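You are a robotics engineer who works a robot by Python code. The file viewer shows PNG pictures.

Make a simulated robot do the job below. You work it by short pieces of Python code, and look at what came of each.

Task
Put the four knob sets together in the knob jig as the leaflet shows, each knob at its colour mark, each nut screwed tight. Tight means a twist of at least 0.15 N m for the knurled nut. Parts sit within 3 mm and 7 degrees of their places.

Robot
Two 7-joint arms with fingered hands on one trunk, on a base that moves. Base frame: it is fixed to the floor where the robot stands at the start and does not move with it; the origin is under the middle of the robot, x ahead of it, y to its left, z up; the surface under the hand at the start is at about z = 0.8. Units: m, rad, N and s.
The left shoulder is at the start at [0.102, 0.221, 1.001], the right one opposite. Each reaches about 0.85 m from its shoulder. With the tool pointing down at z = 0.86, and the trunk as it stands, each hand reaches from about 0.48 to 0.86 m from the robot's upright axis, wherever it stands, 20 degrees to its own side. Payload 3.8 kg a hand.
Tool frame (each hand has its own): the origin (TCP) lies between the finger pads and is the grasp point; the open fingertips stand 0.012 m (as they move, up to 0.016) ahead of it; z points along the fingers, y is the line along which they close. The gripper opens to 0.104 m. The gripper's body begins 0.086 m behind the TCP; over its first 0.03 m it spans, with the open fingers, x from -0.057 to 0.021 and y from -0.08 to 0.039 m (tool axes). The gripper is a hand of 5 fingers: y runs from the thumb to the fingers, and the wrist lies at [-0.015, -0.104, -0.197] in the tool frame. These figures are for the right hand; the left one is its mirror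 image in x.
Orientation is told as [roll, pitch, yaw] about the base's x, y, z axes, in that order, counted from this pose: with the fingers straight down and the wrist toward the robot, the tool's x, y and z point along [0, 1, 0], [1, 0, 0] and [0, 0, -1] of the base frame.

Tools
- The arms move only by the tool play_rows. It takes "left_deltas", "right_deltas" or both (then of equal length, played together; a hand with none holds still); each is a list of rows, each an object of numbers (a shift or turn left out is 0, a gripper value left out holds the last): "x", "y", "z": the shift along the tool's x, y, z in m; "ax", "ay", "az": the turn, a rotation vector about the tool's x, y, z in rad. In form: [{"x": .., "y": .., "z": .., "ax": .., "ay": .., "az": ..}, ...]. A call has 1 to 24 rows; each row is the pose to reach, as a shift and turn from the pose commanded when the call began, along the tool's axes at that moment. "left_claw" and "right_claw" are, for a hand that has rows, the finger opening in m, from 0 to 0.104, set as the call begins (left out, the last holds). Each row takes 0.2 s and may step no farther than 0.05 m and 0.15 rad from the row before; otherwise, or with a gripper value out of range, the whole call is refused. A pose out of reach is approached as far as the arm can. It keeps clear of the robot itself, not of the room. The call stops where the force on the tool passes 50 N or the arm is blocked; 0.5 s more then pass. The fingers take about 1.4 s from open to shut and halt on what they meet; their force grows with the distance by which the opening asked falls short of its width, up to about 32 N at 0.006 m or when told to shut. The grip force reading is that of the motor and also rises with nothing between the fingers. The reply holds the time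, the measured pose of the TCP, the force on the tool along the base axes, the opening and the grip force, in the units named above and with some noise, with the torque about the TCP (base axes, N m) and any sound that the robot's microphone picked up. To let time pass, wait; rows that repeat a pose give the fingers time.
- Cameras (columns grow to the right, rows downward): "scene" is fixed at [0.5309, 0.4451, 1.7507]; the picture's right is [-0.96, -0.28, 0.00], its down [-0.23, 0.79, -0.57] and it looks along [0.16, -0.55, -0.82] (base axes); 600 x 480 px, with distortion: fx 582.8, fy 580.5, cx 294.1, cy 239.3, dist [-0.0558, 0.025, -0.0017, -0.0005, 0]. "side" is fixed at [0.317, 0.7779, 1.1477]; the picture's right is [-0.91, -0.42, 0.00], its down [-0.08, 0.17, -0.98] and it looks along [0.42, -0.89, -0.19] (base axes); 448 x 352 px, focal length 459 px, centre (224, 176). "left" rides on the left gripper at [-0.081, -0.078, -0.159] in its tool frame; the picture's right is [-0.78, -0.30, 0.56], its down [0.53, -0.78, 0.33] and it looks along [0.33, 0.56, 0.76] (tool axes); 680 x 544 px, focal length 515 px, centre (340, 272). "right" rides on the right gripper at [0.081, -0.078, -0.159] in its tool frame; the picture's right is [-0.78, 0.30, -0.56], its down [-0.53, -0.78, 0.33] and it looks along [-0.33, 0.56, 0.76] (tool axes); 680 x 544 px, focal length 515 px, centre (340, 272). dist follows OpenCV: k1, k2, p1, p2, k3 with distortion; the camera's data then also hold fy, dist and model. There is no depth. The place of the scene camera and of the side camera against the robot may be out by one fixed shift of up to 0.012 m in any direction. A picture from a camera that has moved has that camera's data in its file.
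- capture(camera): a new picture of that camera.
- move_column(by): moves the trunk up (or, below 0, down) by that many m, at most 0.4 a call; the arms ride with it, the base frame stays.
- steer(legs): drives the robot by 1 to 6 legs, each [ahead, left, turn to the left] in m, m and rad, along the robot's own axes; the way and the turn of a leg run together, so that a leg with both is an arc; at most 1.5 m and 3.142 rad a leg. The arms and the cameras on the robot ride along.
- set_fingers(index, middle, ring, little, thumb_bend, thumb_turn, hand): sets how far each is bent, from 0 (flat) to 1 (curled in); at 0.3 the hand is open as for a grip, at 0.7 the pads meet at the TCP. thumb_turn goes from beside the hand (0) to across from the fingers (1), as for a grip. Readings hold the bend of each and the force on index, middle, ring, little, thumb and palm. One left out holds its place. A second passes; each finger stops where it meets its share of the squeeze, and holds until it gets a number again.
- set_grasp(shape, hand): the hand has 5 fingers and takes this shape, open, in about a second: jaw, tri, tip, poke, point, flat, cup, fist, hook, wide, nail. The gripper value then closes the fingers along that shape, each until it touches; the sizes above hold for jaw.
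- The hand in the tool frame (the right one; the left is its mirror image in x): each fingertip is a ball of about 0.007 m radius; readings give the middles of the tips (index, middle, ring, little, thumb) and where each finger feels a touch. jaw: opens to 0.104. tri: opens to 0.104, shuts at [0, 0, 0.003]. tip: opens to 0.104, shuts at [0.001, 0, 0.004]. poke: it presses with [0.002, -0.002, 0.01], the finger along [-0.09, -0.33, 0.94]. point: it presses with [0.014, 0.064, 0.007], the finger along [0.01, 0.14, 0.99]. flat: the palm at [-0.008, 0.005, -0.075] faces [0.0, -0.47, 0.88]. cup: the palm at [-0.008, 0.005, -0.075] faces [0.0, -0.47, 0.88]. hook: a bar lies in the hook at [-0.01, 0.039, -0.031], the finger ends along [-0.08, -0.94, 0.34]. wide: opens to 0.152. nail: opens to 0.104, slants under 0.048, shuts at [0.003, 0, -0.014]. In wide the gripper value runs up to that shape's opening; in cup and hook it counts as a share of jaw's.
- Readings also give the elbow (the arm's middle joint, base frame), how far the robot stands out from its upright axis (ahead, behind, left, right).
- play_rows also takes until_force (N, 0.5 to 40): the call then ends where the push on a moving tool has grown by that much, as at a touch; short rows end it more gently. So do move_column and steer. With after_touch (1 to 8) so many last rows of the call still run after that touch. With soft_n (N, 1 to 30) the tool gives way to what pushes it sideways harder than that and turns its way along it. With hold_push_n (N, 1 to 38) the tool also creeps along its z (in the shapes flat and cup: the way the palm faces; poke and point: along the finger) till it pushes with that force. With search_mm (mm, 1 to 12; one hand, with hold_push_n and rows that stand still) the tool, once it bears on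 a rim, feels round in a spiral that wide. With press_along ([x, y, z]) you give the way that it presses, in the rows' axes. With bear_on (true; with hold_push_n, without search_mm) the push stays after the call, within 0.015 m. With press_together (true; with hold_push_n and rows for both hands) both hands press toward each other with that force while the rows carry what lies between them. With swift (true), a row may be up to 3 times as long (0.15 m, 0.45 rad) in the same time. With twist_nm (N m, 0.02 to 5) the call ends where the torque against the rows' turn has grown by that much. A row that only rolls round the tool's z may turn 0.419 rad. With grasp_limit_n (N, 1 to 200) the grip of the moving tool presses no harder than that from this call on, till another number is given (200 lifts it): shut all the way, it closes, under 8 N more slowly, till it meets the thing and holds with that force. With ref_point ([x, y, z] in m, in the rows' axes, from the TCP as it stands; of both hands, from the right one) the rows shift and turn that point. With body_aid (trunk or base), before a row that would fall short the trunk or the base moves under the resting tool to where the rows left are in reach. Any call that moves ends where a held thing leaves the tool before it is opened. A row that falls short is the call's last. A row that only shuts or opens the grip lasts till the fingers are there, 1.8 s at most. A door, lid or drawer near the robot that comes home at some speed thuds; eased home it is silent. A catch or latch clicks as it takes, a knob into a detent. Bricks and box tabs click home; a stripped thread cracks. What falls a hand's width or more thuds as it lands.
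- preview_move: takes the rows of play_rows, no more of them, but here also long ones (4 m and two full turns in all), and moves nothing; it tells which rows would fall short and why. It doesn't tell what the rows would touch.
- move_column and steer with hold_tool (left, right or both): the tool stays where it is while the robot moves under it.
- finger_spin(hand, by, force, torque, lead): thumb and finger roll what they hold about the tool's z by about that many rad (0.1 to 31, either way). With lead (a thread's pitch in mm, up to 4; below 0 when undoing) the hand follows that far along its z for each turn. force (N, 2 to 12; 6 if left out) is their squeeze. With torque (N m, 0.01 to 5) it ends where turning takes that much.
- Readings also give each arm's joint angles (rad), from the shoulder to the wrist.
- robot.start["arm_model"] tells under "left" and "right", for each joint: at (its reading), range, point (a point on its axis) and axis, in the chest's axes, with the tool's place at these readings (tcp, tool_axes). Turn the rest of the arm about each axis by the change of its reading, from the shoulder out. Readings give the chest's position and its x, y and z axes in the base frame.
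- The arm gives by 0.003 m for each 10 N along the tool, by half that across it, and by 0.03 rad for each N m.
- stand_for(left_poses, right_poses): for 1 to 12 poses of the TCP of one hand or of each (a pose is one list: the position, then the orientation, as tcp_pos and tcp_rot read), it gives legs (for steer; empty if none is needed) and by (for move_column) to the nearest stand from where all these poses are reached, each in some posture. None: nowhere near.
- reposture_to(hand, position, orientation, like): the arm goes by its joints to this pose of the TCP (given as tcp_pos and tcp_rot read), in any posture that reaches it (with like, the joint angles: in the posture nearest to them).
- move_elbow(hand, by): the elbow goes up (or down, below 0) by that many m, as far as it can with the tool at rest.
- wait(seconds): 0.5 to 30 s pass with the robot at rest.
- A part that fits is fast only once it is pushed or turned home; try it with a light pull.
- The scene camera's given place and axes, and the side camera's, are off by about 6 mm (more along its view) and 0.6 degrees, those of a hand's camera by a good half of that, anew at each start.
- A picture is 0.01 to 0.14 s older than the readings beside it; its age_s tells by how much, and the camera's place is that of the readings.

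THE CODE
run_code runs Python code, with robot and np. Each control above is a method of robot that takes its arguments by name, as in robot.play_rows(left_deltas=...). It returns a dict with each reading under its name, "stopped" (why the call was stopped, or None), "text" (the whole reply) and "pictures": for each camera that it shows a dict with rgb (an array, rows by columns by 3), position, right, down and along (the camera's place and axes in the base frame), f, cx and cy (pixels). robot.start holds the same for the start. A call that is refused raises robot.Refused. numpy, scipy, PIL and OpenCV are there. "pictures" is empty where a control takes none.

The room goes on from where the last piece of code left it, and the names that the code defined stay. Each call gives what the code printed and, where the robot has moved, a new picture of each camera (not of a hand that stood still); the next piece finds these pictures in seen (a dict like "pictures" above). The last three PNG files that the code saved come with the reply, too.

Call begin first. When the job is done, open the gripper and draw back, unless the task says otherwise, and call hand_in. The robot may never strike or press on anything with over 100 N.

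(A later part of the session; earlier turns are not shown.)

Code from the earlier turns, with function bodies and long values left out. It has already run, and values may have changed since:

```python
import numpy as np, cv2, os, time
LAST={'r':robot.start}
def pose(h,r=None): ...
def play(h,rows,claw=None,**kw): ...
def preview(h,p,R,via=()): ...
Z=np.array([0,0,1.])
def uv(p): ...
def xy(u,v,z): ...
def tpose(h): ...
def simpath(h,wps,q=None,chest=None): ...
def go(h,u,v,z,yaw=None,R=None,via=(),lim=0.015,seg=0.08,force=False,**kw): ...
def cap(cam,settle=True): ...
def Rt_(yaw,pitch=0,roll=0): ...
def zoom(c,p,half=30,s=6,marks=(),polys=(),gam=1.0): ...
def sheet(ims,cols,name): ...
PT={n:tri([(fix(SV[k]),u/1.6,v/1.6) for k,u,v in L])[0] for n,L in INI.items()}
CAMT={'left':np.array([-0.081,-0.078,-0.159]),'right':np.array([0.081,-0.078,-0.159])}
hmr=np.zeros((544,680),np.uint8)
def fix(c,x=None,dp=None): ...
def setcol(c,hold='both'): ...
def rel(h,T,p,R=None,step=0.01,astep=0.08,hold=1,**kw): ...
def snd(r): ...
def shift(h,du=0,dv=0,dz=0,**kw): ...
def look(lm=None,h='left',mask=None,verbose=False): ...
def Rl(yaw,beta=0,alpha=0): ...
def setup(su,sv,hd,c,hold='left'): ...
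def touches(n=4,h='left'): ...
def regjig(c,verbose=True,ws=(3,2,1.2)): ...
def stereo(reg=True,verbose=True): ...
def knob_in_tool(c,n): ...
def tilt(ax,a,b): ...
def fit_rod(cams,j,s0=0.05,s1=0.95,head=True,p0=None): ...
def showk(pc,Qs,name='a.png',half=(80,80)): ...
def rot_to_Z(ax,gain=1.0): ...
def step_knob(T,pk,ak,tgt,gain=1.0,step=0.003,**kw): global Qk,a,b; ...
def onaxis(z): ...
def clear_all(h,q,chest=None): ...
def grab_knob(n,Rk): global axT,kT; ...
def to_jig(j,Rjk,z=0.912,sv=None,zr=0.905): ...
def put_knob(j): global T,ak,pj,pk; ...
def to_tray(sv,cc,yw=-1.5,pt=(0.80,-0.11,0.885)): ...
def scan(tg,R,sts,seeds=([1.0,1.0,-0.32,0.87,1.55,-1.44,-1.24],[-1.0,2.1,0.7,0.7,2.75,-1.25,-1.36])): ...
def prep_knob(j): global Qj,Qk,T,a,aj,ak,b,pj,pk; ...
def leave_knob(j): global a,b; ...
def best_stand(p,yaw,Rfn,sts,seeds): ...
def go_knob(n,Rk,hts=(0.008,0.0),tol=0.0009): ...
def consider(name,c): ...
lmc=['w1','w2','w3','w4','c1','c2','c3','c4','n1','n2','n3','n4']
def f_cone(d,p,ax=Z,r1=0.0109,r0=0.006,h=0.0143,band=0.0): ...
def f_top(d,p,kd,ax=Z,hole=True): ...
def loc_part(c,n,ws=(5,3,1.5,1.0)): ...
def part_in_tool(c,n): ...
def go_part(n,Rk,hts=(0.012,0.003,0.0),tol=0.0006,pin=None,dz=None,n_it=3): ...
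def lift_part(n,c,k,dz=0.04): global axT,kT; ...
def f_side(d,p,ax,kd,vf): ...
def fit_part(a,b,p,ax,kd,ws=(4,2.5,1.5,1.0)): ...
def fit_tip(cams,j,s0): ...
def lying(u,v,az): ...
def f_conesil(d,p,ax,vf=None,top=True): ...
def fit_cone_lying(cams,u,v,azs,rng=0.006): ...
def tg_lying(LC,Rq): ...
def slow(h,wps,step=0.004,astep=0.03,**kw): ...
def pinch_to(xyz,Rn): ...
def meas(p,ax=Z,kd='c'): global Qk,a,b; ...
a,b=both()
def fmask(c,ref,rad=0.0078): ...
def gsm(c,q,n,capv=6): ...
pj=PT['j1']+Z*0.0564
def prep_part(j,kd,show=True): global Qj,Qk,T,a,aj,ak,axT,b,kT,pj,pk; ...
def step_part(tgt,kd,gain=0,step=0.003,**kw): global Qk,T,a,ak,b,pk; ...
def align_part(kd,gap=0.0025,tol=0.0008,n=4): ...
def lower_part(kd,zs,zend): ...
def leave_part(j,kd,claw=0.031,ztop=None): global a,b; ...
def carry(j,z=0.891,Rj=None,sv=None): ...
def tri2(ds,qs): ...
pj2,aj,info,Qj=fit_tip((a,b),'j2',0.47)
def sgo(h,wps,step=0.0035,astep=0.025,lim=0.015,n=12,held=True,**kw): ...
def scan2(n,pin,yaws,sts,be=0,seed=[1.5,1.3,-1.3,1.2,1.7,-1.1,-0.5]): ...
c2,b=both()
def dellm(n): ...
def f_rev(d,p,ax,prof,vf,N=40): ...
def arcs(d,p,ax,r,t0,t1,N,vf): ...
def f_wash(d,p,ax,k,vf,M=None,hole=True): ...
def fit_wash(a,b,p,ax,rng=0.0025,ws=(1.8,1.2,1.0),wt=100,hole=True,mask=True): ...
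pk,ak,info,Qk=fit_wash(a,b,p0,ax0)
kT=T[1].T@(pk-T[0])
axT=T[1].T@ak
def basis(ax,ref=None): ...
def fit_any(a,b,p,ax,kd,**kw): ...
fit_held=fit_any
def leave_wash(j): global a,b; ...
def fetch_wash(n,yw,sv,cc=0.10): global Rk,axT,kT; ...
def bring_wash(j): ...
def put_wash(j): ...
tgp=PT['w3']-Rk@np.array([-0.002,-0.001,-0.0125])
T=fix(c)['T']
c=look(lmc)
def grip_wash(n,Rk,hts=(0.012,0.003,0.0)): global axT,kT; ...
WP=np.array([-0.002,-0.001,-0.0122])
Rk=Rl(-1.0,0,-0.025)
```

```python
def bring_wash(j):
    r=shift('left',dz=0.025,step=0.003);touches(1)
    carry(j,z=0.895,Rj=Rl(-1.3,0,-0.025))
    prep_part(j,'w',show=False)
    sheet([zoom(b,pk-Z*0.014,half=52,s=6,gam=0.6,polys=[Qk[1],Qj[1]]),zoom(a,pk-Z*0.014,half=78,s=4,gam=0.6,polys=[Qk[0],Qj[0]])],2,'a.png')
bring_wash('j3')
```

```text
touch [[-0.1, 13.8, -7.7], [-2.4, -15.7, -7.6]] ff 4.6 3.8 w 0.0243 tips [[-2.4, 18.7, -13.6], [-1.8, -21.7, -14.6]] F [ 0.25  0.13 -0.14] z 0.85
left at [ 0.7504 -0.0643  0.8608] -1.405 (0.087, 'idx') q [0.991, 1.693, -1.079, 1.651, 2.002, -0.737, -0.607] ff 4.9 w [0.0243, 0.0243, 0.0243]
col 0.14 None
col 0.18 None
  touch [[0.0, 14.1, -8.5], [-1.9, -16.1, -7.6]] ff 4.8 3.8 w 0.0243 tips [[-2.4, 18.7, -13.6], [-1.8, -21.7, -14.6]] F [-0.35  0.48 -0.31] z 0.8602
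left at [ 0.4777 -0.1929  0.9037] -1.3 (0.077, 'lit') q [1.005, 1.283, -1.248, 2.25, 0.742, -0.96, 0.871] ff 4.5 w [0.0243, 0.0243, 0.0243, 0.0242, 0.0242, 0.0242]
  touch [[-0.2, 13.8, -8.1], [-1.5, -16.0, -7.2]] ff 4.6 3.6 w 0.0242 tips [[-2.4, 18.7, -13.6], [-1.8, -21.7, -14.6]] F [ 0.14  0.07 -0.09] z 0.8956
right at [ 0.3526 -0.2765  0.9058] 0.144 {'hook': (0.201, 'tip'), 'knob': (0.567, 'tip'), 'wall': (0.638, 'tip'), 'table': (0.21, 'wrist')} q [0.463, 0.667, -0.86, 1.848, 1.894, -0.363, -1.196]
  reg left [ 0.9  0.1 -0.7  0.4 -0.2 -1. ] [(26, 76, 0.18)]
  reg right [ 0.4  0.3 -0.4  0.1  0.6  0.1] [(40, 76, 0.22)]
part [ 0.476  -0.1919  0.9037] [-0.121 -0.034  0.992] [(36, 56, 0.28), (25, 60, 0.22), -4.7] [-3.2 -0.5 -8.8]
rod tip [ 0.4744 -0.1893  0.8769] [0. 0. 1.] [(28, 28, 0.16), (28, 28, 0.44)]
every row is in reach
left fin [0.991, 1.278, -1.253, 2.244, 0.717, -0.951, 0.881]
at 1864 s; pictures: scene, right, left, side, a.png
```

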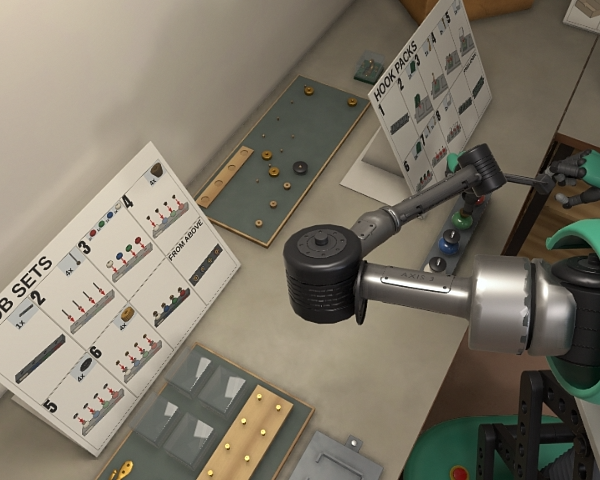

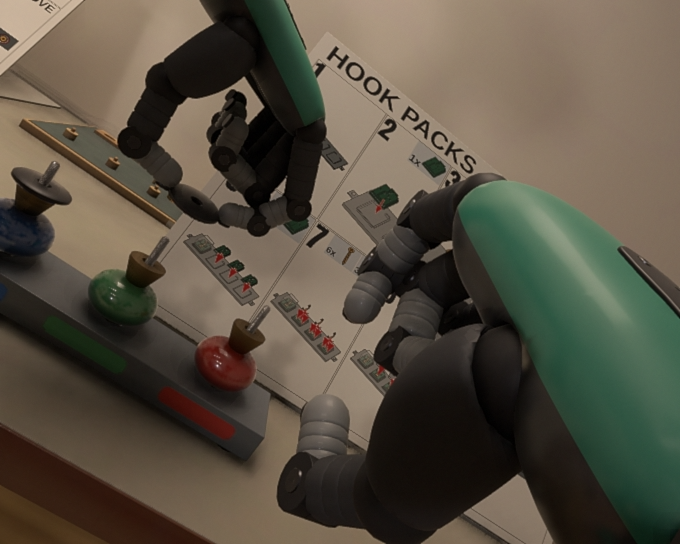

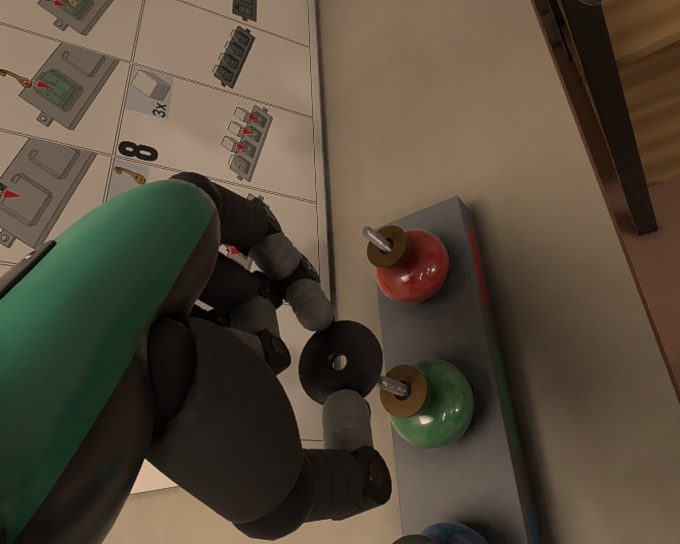

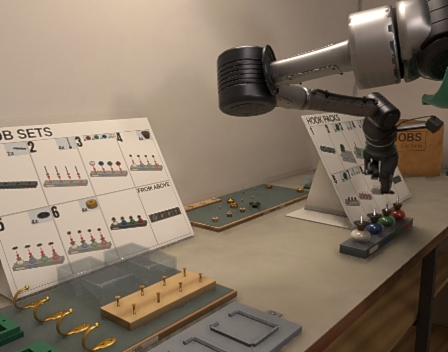

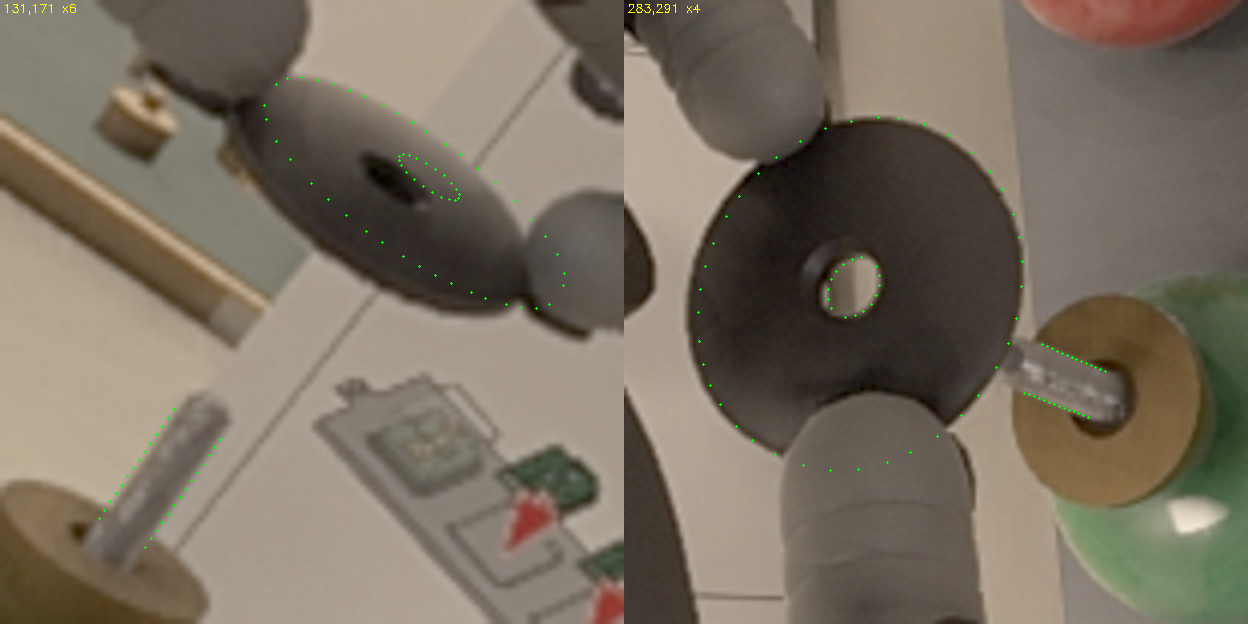

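```python
def fit_multi(a,b,T,kT,kd,tilts=(-0.35,-0.25,-0.15,-0.05,0.05,0.15)):
    best=None;cs=[fmask(a,a),fmask(b,a)]
    for t in tilts:
        ax=T[1]@np.array([np.sin(t),0,-np.cos(t)]);o=fit_held(a,b,T[0]+T[1]@kT,ax,kd)
        sc=sum(i[0]/i[1]/(0.3+i[2]) for i in o[2][:2])-0.1*abs(o[2][2])
        if best is None or sc>best[0]:best=(sc,o)
    return best[1]
pk,ak,info,Qk=fit_multi(a,b,T,np.array([-0.002,-0.001,-0.0085]),'w');kT=T[1].T@(pk-T[0]);axT=T[1].T@ak
print(uv(pk),uv(ak),info,kT,axT)
sheet([zoom(b,pk-Z*0.014,half=52,s=6,gam=0.6,polys=[Qk[1],Qj[1]]),zoom(a,pk-Z*0.014,half=78,s=4,gam=0.6,polys=[Qk[0],Qj[0]])],2,'b.png')
dR=rot_to_Z(ak,0.8);print(simpath('left',[(onaxis(0.862)+dR@(T[0]-pk),dR@T[1])]))
```

```text
[ 0.4766 -0.1911  0.9025] [-0.2429 -0.0428  0.9691] [(46, 56, 0.19), (50, 60, 0.2), 0.3] [-0.0024 -0.0012 -0.0076] [-0.2434  0.0019 -0.9699]
(array([ 0.9176,  1.2966, -1.2877,  2.1176,  0.854 , -0.6829,  0.8265]), {'hook': (0.041, 'lit'), 'knob': (0.295, 'elbow'), 'wall': (0.378, 'elbow'), 'table': (0.113, 'wrist')}, np.float64(2.2583448006722266e-07))
at 1864 s; pictures: b.png
```

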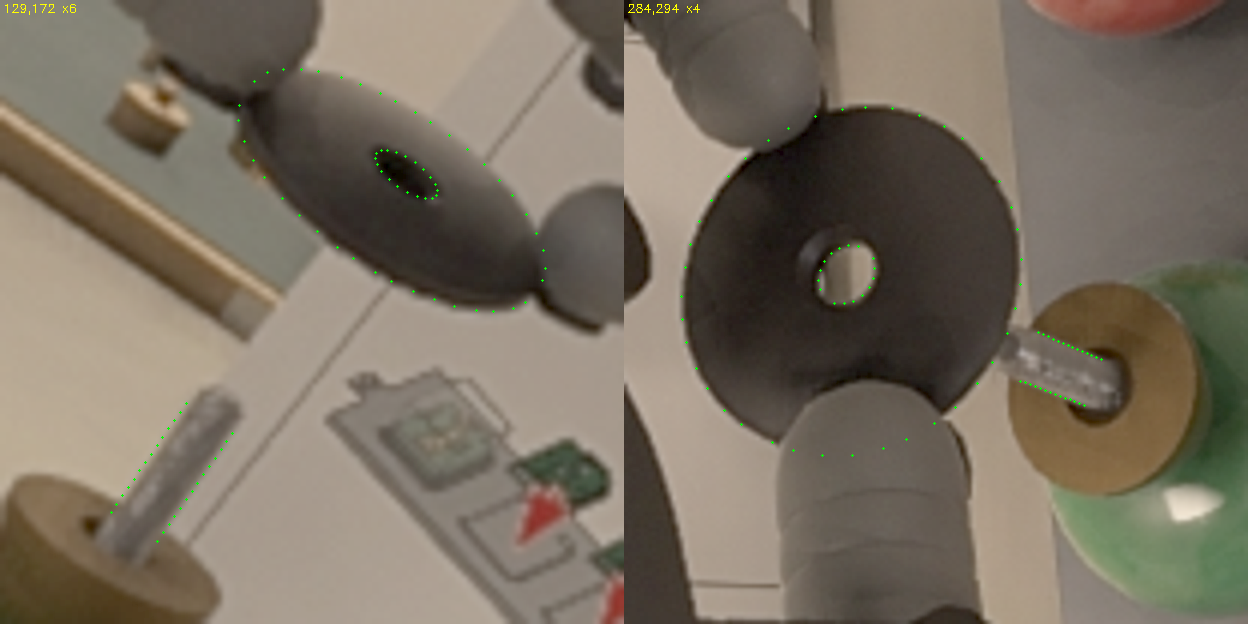

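```python
put_wash('j3')
```

```text
F [0.0, 0.0, 0.0] bottom-axis [-2.9 -0.1] top z 0.8815 axis [-0.086 -0.025] [(44, 56, 0.24), (51, 60, 0.2), -0.0] in tool [-2.4 -0.9 -7.6]
  F [0.7, 0.3, -0.4] bottom-axis [ 0.  -0.4] top z 0.8803 axis [-0.054 -0.006] [(47, 56, 0.32), (48, 60, 0.11), -0.0] in tool [-2.6 -1.4 -7.8]
True
  F [-0.6, 0.4, -0.7] bottom-axis [-0.6  0.1] top z 0.87 axis [-0.051 -0.008] [(28, 40, 0.27), (30, 40, 0.15), 0.2] in tool [-2.4 -1.  -7.5]
  F [-0.1, -0.6, -1.2] bottom-axis [0.3 0.6] top z 0.8637 axis [-0.044 -0.002] [(28, 40, 0.22), (28, 40, 0.2), -0.6] in tool [-2.2 -0.8 -7.1]
  F [-0.2, -0.2, 0.0] bottom-axis [-0.4 -0.1] top z 0.862 axis [-0.05  -0.005] [(27, 40, 0.21), (30, 40, 0.2), -0.1] in tool [-2.2 -0.8 -7.1]
  touch [[-0.4, 14.3, -7.4], [-0.8, -15.1, -8.3]] ff 4.6 3.6 w 0.0242 tips [[-2.4, 18.7, -13.6], [-1.8, -21.7, -14.6]] F [-0.18  0.3  -0.15] z 0.8555
placed [1.5 0.6] z 0.8612 [-0.053 -0.004  0.999] [(32, 40, 0.15), (39, 40, 0.19), 0.0]
at 1880 s; pictures: scene, left, side, a.png, b.png
```

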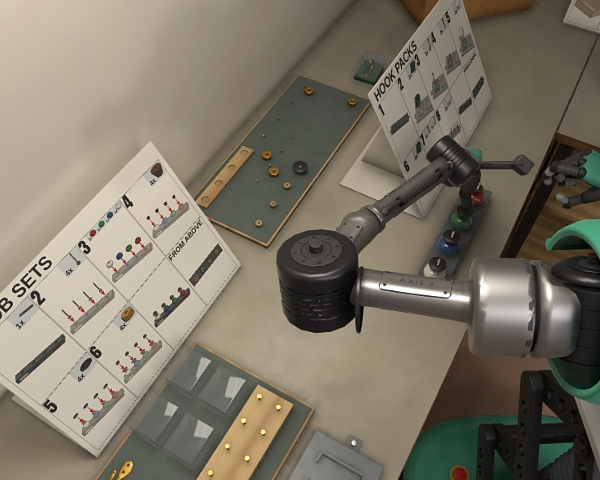

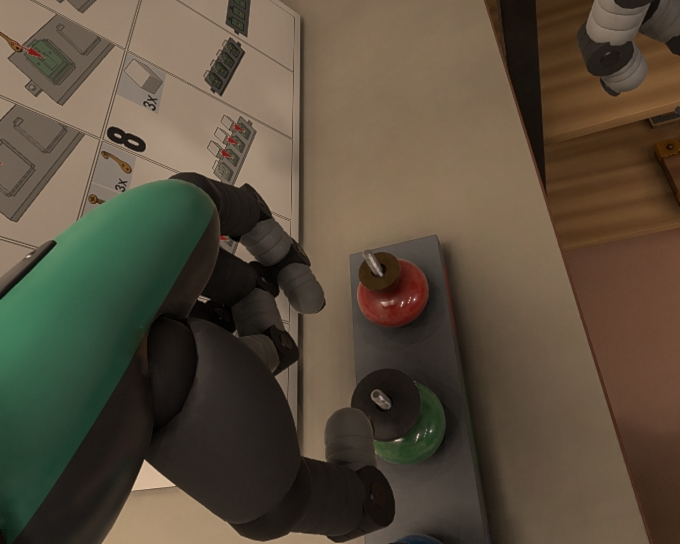

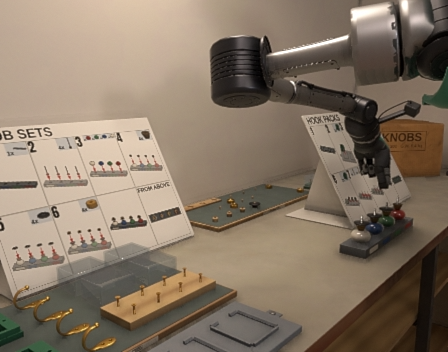

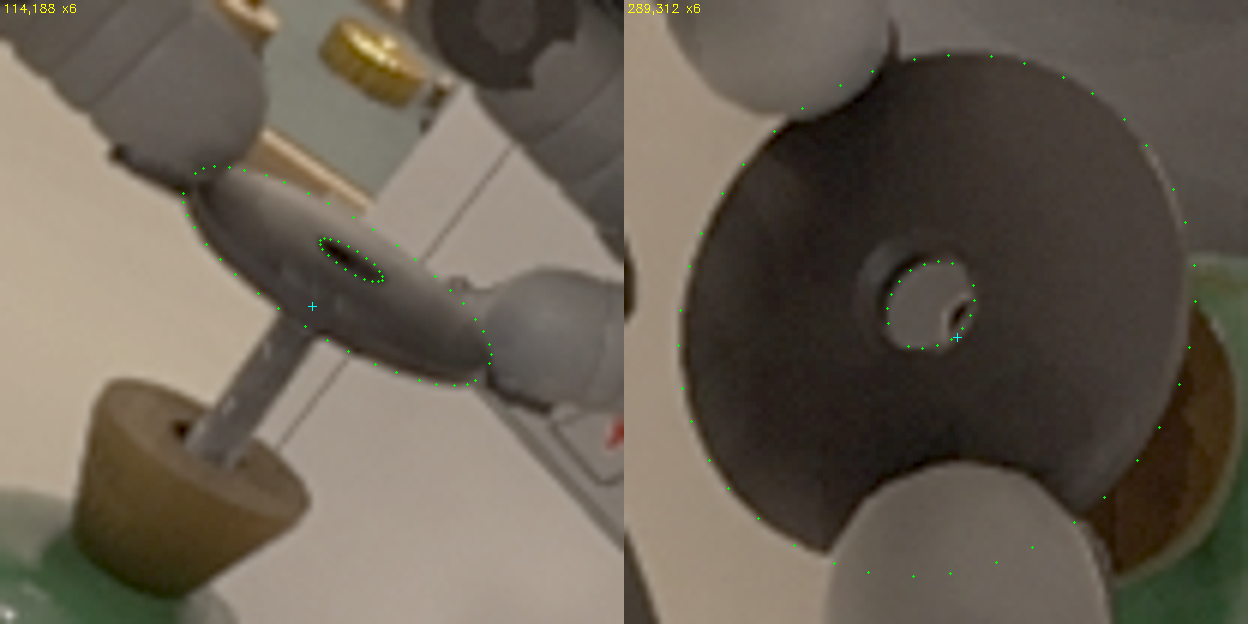

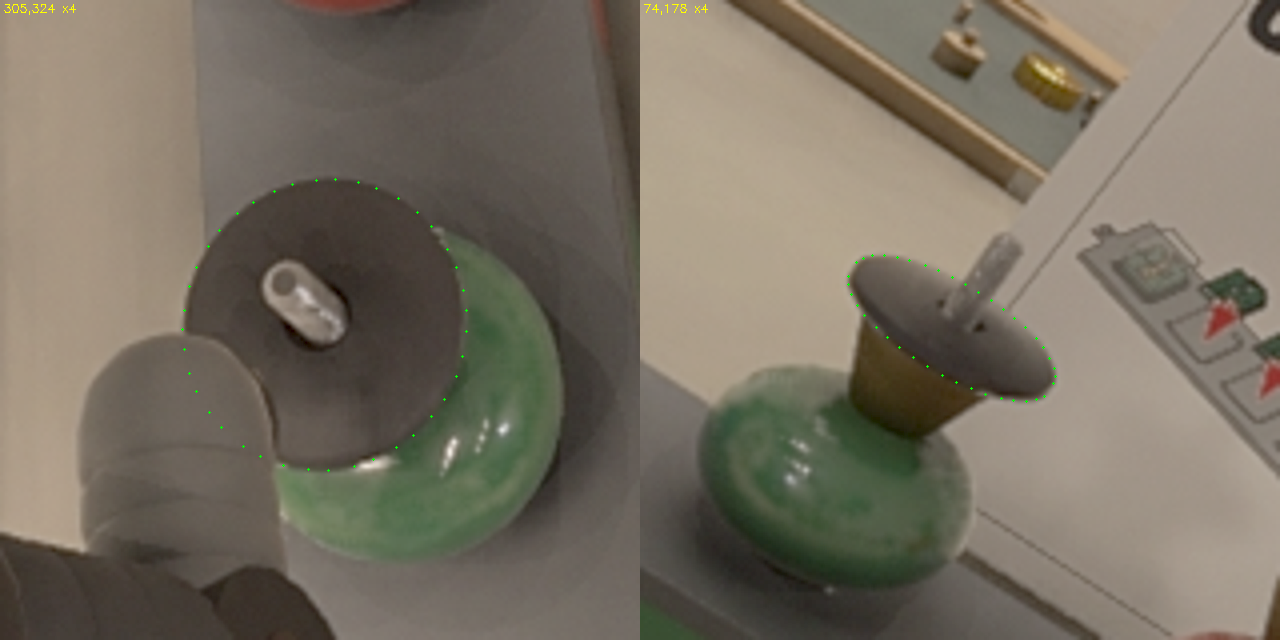

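```python
def fetch_wash(n,yw,sv,cc=0.10):
    global Rk
    go('right',0.33,min(tpose('right')[0][1]+0.05,-0.17),0.915,R=Rt_(0.15,-0.8))
    v=tpose('left')[0][1]
    go('left',0.62,-0.04,0.915,yaw=-1.3,via=([(0.478,-0.11,0.915,-1.35)] if v<-0.13 else [])+[(0.55,-0.045,0.915,-1.3)])
    setcol(0.11)
    go('left',0.79,-0.06,0.875,yaw=yw)
    setup(0.08,sv,-1.03,cc)
    r=play('left',[{}]*2,claw=0.042)
    Rk=Rl(yw,0,-0.025);tg=PT[n]-Rk@WP
    go('left',*uv(tg+Z*0.028),R=Rk,seg=0.05)
    return grip_wash(n,Rk)
print(fetch_wash('w4',-1.22,0.06))
```

```text
right at [ 0.3305 -0.2261  0.9158] 0.153 {'hook': (0.226, 'tip'), 'knob': (0.557, 'tip'), 'wall': (0.661, 'tip'), 'table': (0.236, 'wrist')} q [0.456, 0.799, -0.983, 2.046, 1.754, -0.202, -1.026]
left at [ 0.6188 -0.0394  0.9148] -1.303 {'hook': (0.094, 'idx'), 'knob': (0.224, 'lit'), 'wall': (0.331, 'lit'), 'table': (0.216, 'wrist')} q [0.908, 1.881, -1.253, 2.159, 1.463, -0.475, 0.094]
col 0.11 None
left at [ 0.7886 -0.0601  0.8741] -1.217 {'hook': (0.119, 'palm'), 'knob': (0.099, 'wrist'), 'wall': (0.159, 'lit'), 'table': (0.171, 'wrist')} q [1.038, 1.632, -1.089, 1.548, 1.852, -0.756, -0.394]
stand [ 0.0778  0.0604 -1.0219] None [0.535, 0.382, 0.63, 0.498] None
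col 0.1 None
left at [ 0.827  -0.1642  0.8418] -1.223 {'hook': (0.042, 'cam'), 'knob': (0.121, 'wrist'), 'wall': (0.12, 'lit'), 'table': (0.137, 'wrist')} q [1.114, 1.286, -0.993, 1.216, 1.689, -0.852, -0.419]
  part in tool [-3.3 -2.  16.4] [(52, 60, 0.41)] tcp z 0.8413 moved [ 0.3 -0.2]
  part in tool [-2.6 -0.7 -1.4] [(39, 60, 0.59)] tcp z 0.8225 moved [0.1 0.4]
  part in tool [-2.6 -1.5 -9.5] [(34, 60, 0.42)] tcp z 0.8166 moved [ 0.5 -0.1]
  part in tool [ -1.5  -0.7 -10.9] [(34, 60, 0.44)] tcp z 0.8146 moved [0.  0.5]
  part in tool [ -1.9  -1.  -12.8] [(37, 60, 0.43)] tcp z 0.8112 moved [-0.1  0.5]
  part in tool [ -2.2  -1.  -12.3] [(38, 60, 0.46)] tcp z 0.8115 moved [0.1 0.1]
True
  touch [[-1.8, 14.4, -9.8], [-2.8, -15.8, -10.2]] ff 5.0 6.0 w 0.0244 tips [[-2.8, 19.3, -12.4], [-2.1, -21.5, -15.4]] F [0.49 0.67 2.64] z 0.8127
  touch [[-1.0, 14.1, -9.8], [-3.2, -17.3, -9.0]] ff 4.8 5.4 w 0.0231 tips [[-1.6, 18.1, -14.5], [-1.7, -21.2, -13.8]] F [-0.02 -0.1  -0.17] z 0.8158
  touch [[-1.4, 14.4, -9.1], [-2.9, -16.8, -9.2]] ff 4.7 5.6 w 0.0231 tips [[-1.6, 18.1, -14.5], [-1.7, -21.2, -13.8]] F [-0.02  0.17 -0.24] z 0.8245
True
at 1912 s; pictures: scene, right, left, side, a.png
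```

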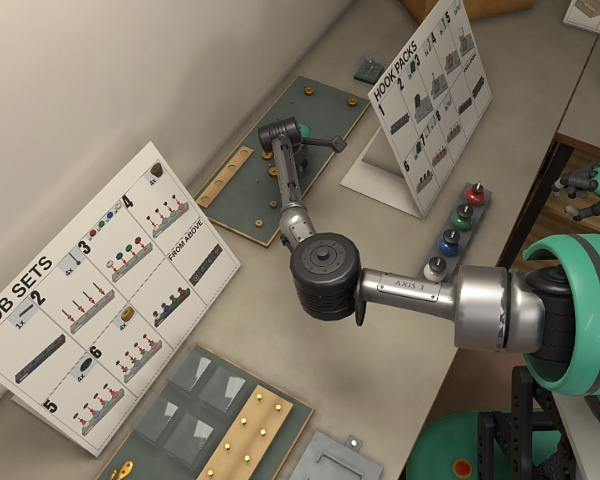

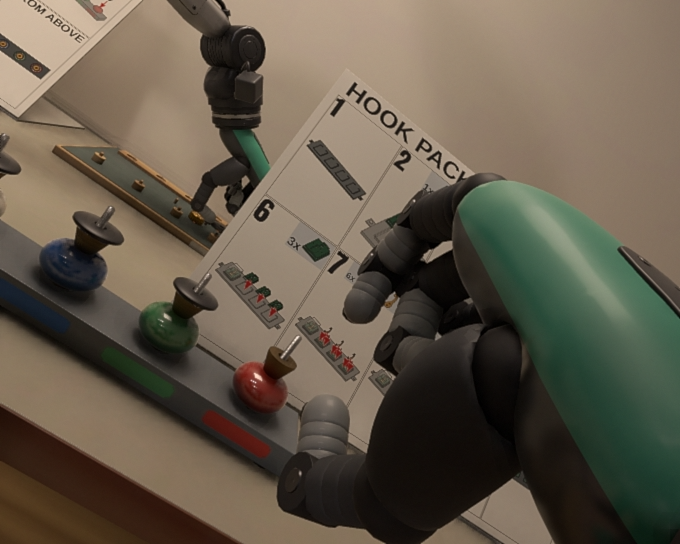

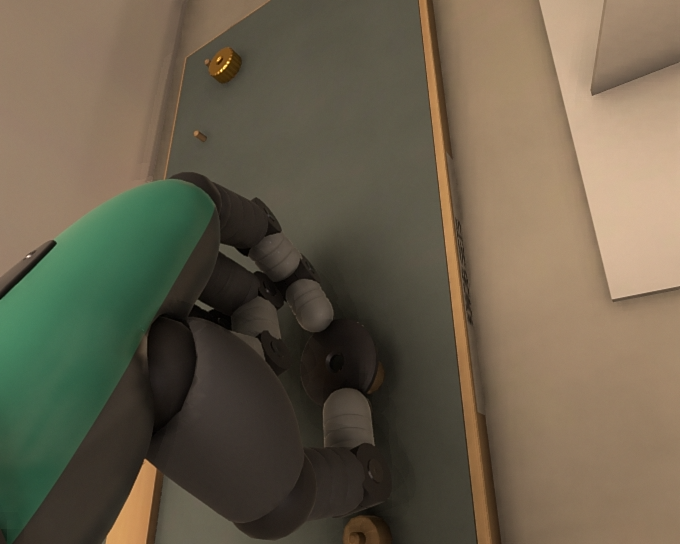

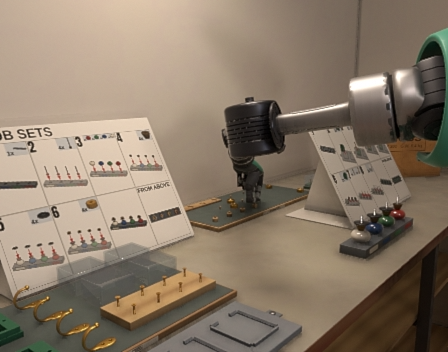

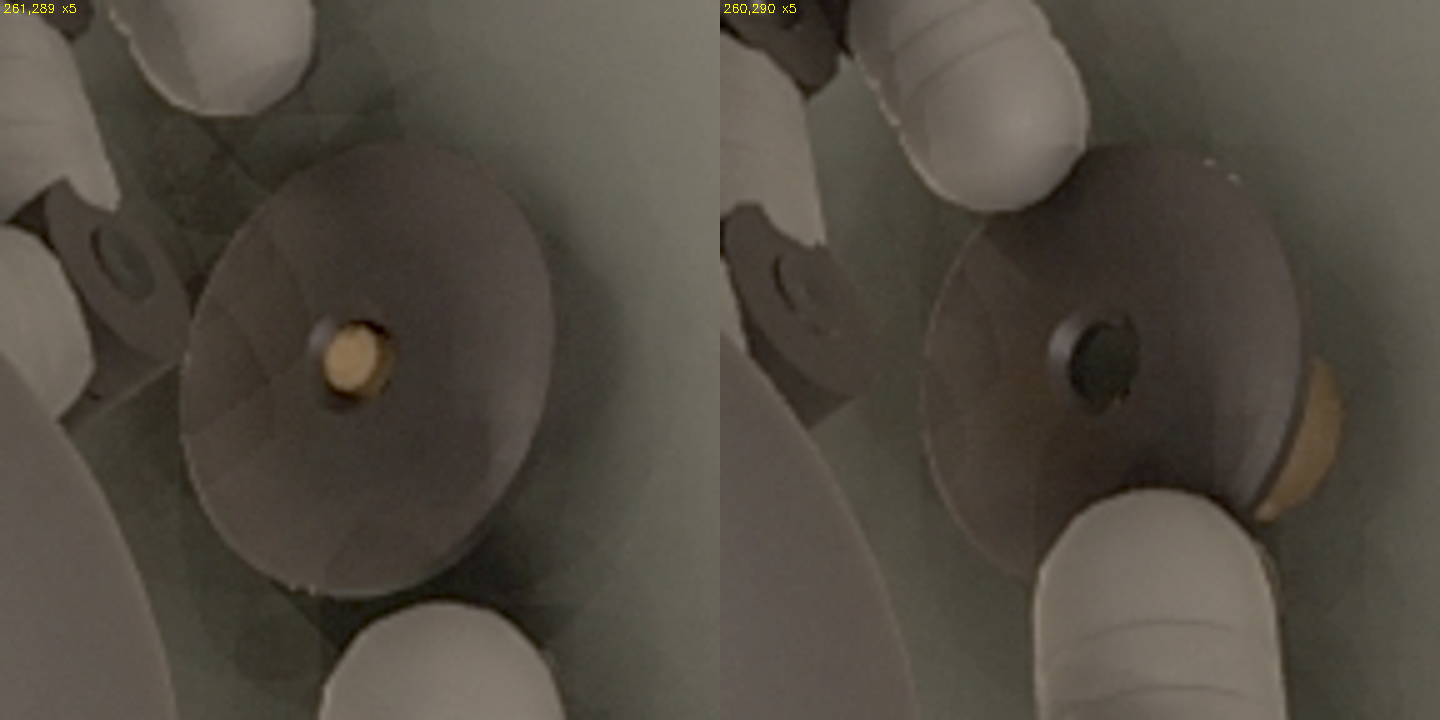

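```python
def prep_part(j,kd,show=True):
    global a,b,T,pk,ak,Qk,pj,aj,Qj,kT,axT
    a,b=stereo();T=fix(a)['T']
    pk,ak,info,Qk=fit_multi(a,b,T,kT,kd);kT=T[1].T@(pk-T[0]);axT=T[1].T@ak
    print('part',np.round(uv(pk),4),np.round(uv(ak),3),info,np.round(kT*1000,1))
    pj,aj,info,Qj=fit_tip((a,b),j,{'c':0.47,'w':0.72,'n':0.80}[kd]);print('rod tip',np.round(uv(pj),4),np.round(uv(aj),3),info)
    if show:showk(pk-Z*0.012,(Qk,Qj),half=(64,64))
    print(preview('left',T[0]+(onaxis(0.85)-pk),T[1])[:21],LAST['r']['left_joint angles'])
bring_wash('j4')
```

```text
touch [[-1.4, 14.1, -8.2], [-3.6, -17.3, -8.9]] ff 4.9 5.6 w 0.0231 tips [[-1.6, 18.1, -14.5], [-1.7, -21.2, -13.8]] F [-0.03  0.15 -0.06] z 0.8499
left at [ 0.7498 -0.0647  0.8579] -1.405 (0.085, 'idx') q [0.939, 1.756, -1.061, 1.676, 2.077, -0.716, -0.667] ff 3.8 w [0.0231, 0.0231, 0.0238, 0.0238]
col 0.14 None
col 0.18 None
  touch [[-0.3, 13.7, -9.2], [-3.7, -16.4, -9.5]] ff 4.5 5.6 w 0.0242 tips [[-1.9, 18.0, -13.8], [-3.4, -22.2, -14.5]] F [-0.07  0.03 -0.02] z 0.8581
left at [ 0.4765 -0.2616  0.8997] -1.298 (0.078, 'lit') q [1.077, 1.101, -1.271, 2.091, 0.759, -1.014, 0.845] ff 5.6 w [0.0242, 0.0242, 0.0242, 0.0242, 0.0246, 0.0246, 0.0237]
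  touch [[-0.8, 14.7, -8.2], [-4.2, -15.9, -8.7]] ff 5.6 5.8 w 0.0237 tips [[-2.1, 18.9, -13.0], [-1.6, -21.3, -15.0]] F [-0.16 -0.12 -0.15] z 0.8938
right at [ 0.3554 -0.3488  0.908 ] 0.155 {'hook': (0.2, 'tip'), 'knob': (0.614, 'tip'), 'wall': (0.636, 'tip'), 'table': (0.209, 'wrist')} q [0.506, 0.607, -0.764, 1.684, 2.002, -0.517, -1.309]
  reg left [-0.1  0.1 -0.2 -0.1  0.1  0.6] [(24, 76, 0.18)]
  reg right [ 0.2  0.5 -0.6 -0.4  0.9  0.4] [(25, 76, 0.24)]
part [ 0.4733 -0.2612  0.9032] [-0.087  0.006  0.996] [(37, 56, 0.18), (44, 60, 0.14), -0.1] [-2.8 -1.3 -9.3]
rod tip [ 0.4725 -0.2594  0.8769] [-0.007  0.004  1.   ] [(28, 28, 0.19), (26, 28, 0.28)]
every row is in reach [1.065, 1.094, -1.276, 2.082, 0.742, -1.005, 0.85]
at 1959 s; pictures: scene, right, left, side, a.png
```

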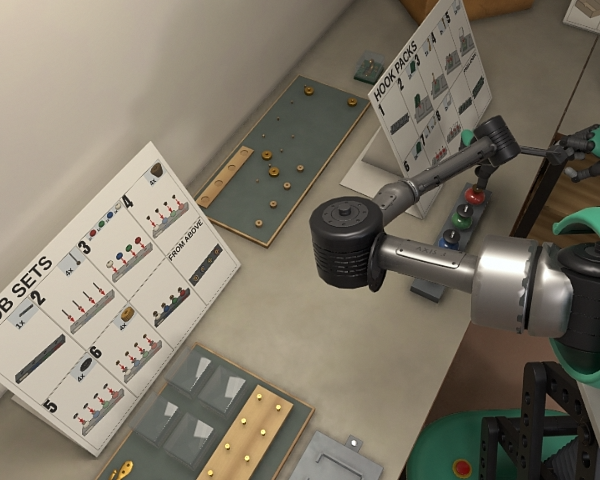

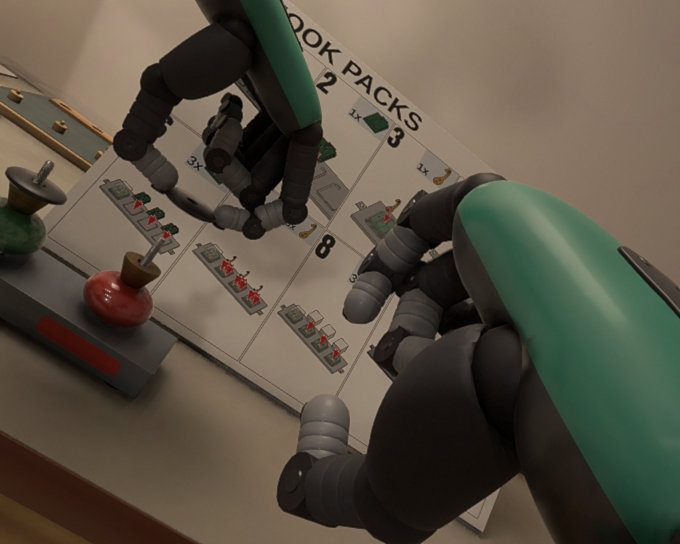

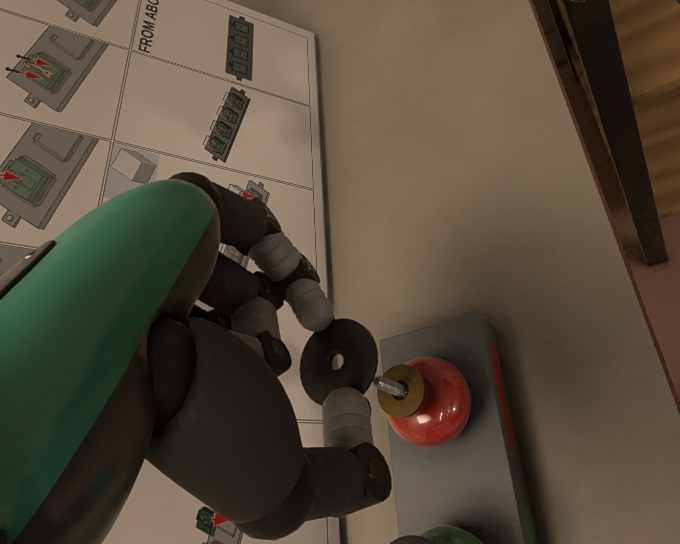

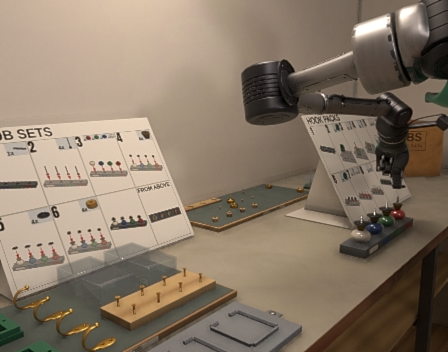

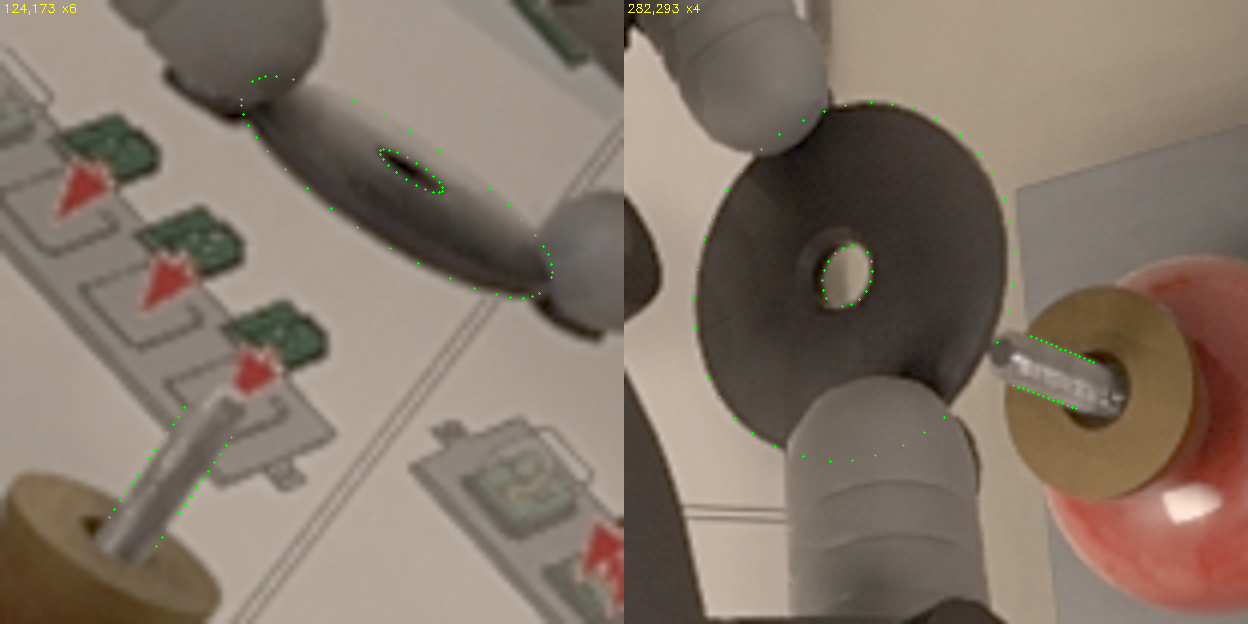

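```python
pk,ak,info,Qk=fit_held(a,b,pk,tilt(Z,-0.001,0),'w');print(uv(pk),uv(ak),info)
put_wash('j4')
```

```text
[ 0.4733 -0.2611  0.903 ] [-0.0808  0.005   0.9967] [(46, 56, 0.4), (46, 60, 0.21), -0.1]
  F [-0.2, 0.2, -0.4] bottom-axis [-0.3 -0. ] top z 0.8809 axis [-0.033 -0.004] [(41, 56, 0.35), (48, 60, 0.24), 0.2] in tool [-2.6 -0.9 -9.2]
True
  F [-0.7, 0.3, -0.5] bottom-axis [ 0.6 -0.2] top z 0.8699 axis [-0.021  0.006] [(27, 40, 0.31), (26, 40, 0.14), -0.0] in tool [-2.2 -0.7 -8.5]
  F [-0.1, 0.0, -0.1] bottom-axis [ 1.5 -0.8] top z 0.8618 axis [-0.023 -0.002] [(29, 40, 0.25), (21, 40, 0.18), 0.9] in tool [-1.4  0.3 -6.8]
  F [0.2, 0.0, 0.3] bottom-axis [0.7 1.4] top z 0.8619 axis [-0.01   0.011] [(28, 40, 0.17), (23, 40, 0.34), 3.6] in tool [-1.7 -0.7 -7.4]
  touch [[0.4, 14.6, -9.4], [-3.7, -15.3, -9.1]] ff 5.6 5.7 w 0.0237 tips [[-2.1, 18.9, -13.0], [-1.6, -21.3, -15.0]] F [ 0.63 -0.45  0.16] z 0.8546
placed [-1.   1.8] z 0.8618 [-0.047 -0.005  0.999] [(40, 40, 0.18), (38, 40, 0.16), 0.2]
at 1974 s; pictures: scene, left, side, a.png, b.png
```

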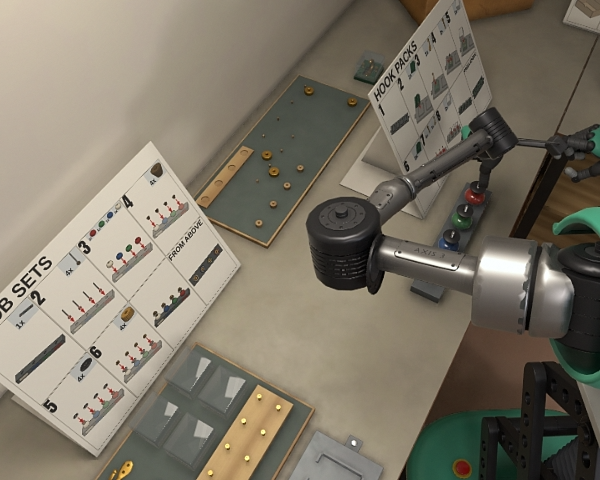

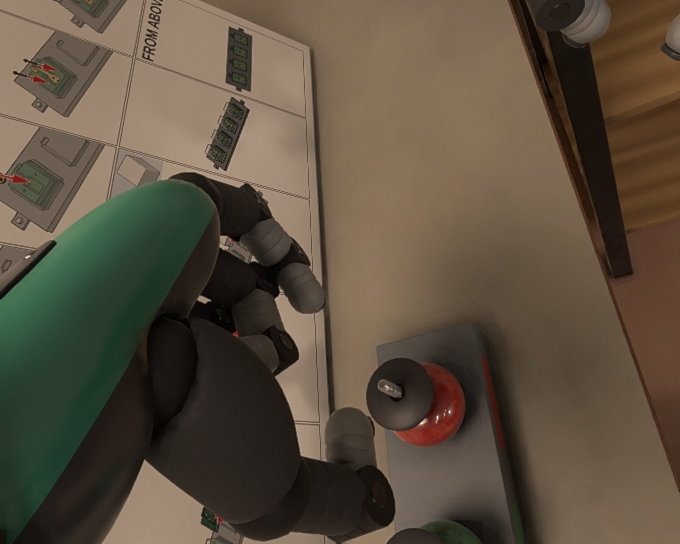

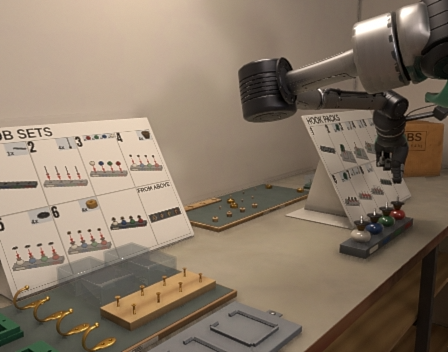

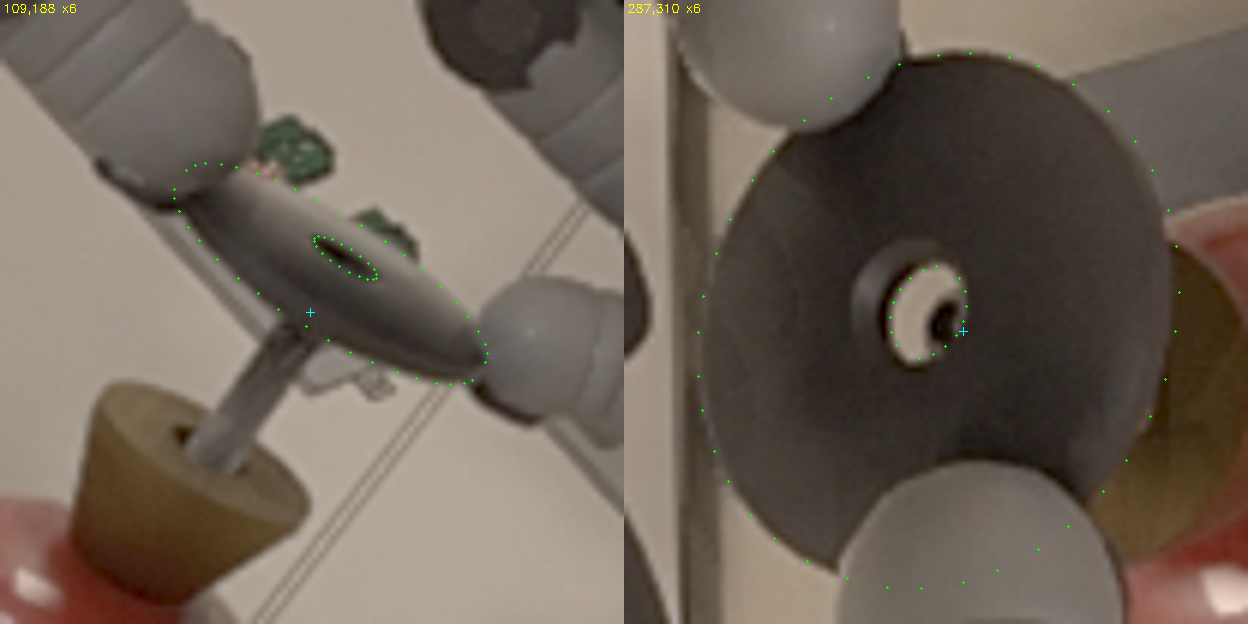

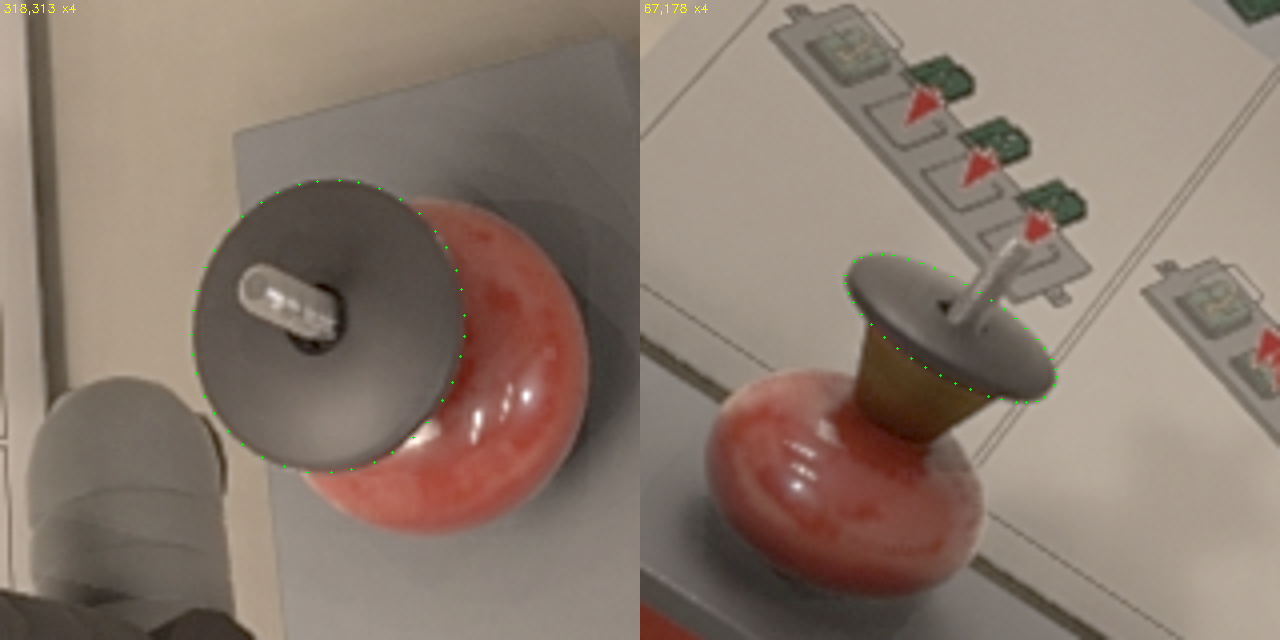

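```python
for pt,z in ((-1.0,0.875),(-1.1,0.865)):
    Rr=Rt_(0.15,pt);tg=xy(0.355,-0.30,z)
    print(pt,preview('right',tg,Rr)[:150],simpath('right',[(tg,Rr)]),'cam',np.round(uv(tg+Rr@CAMT['right']),3))
```

```text
-1.0 every row is in reach
right fingertips at the last pose, as now bent (base frame): [[0.272, -0.374, 0.899], [0.229, -0.38, 0.896], [0.218, -0.396, 0.8 (array([ 0.2194,  0.4142, -0.5795,  1.6276,  2.1915, -0.6362, -1.7633]), {'hook': (0.188, 'tip'), 'knob': (0.579, 'tip'), 'wall': (0.637, 'tip'), 'table': (0.196, 'wrist')}, np.float64(1.594909852279237e-07)) cam [ 0.169 -0.246  0.895]
-1.1 every row is in reach
right fingertips at the last pose, as now bent (base frame): [[0.27, -0.374, 0.889], [0.227, -0.38, 0.882], [0.216, -0.396, 0.88 (array([ 0.1778,  0.3173, -0.5036,  1.5173,  2.2799, -0.77  , -1.9325]), {'hook': (0.185, 'tip'), 'knob': (0.578, 'tip'), 'wall': (0.637, 'tip'), 'table': (0.194, 'wrist')}, np.float64(1.8634220565597224e-07)) cam [ 0.168 -0.246  0.868]
at 1974 s; pictures: scene, side
```

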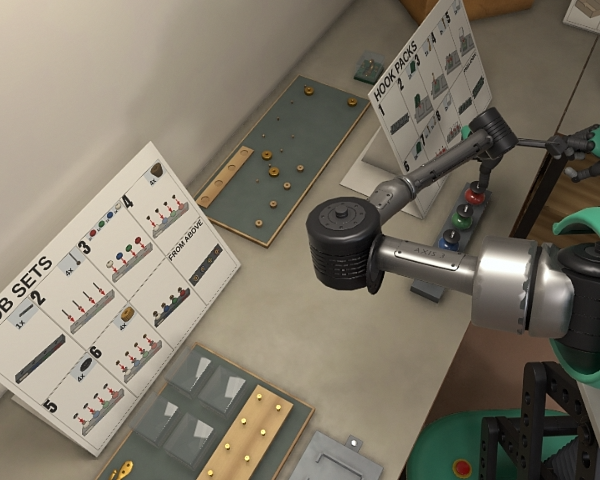

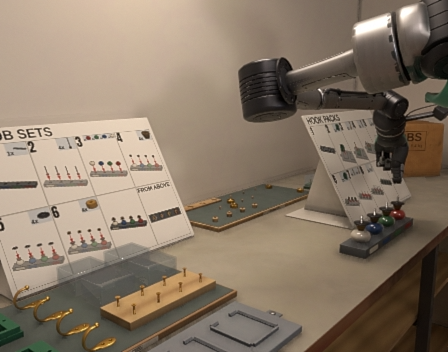

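```python
go('right',0.38,-0.335,0.867,R=Rt_(0.15,-1.1),until_force=4)
b=cap('right');b['mask']=hmr>0;regjig(b)
ims=[]
for j in ('j1','j2','j3','j4'):
    p=PT[j];mk=[np.r_[p[:2],z]+xy(0,0.02,0) for z in (0.860,0.865,0.877)]
    ims.append(zoom(b,np.r_[p[:2],0.853],half=56,s=7,gam=0.6,marks=mk))
sheet(ims,2,'a.png')
```

```text
right at [ 0.3804 -0.3344  0.8653] 0.146 {'hook': (0.162, 'tip'), 'knob': (0.583, 'tip'), 'wall': (0.615, 'tip'), 'table': (0.169, 'wrist')} q [0.309, 0.257, -0.508, 1.354, 2.276, -0.812, -1.922]
  reg right [ 0.3  0.8 -0.7  0.2  1.   0.1] [(25, 76, 0.28)]
at 1977 s; pictures: scene, right, side, a.png
```

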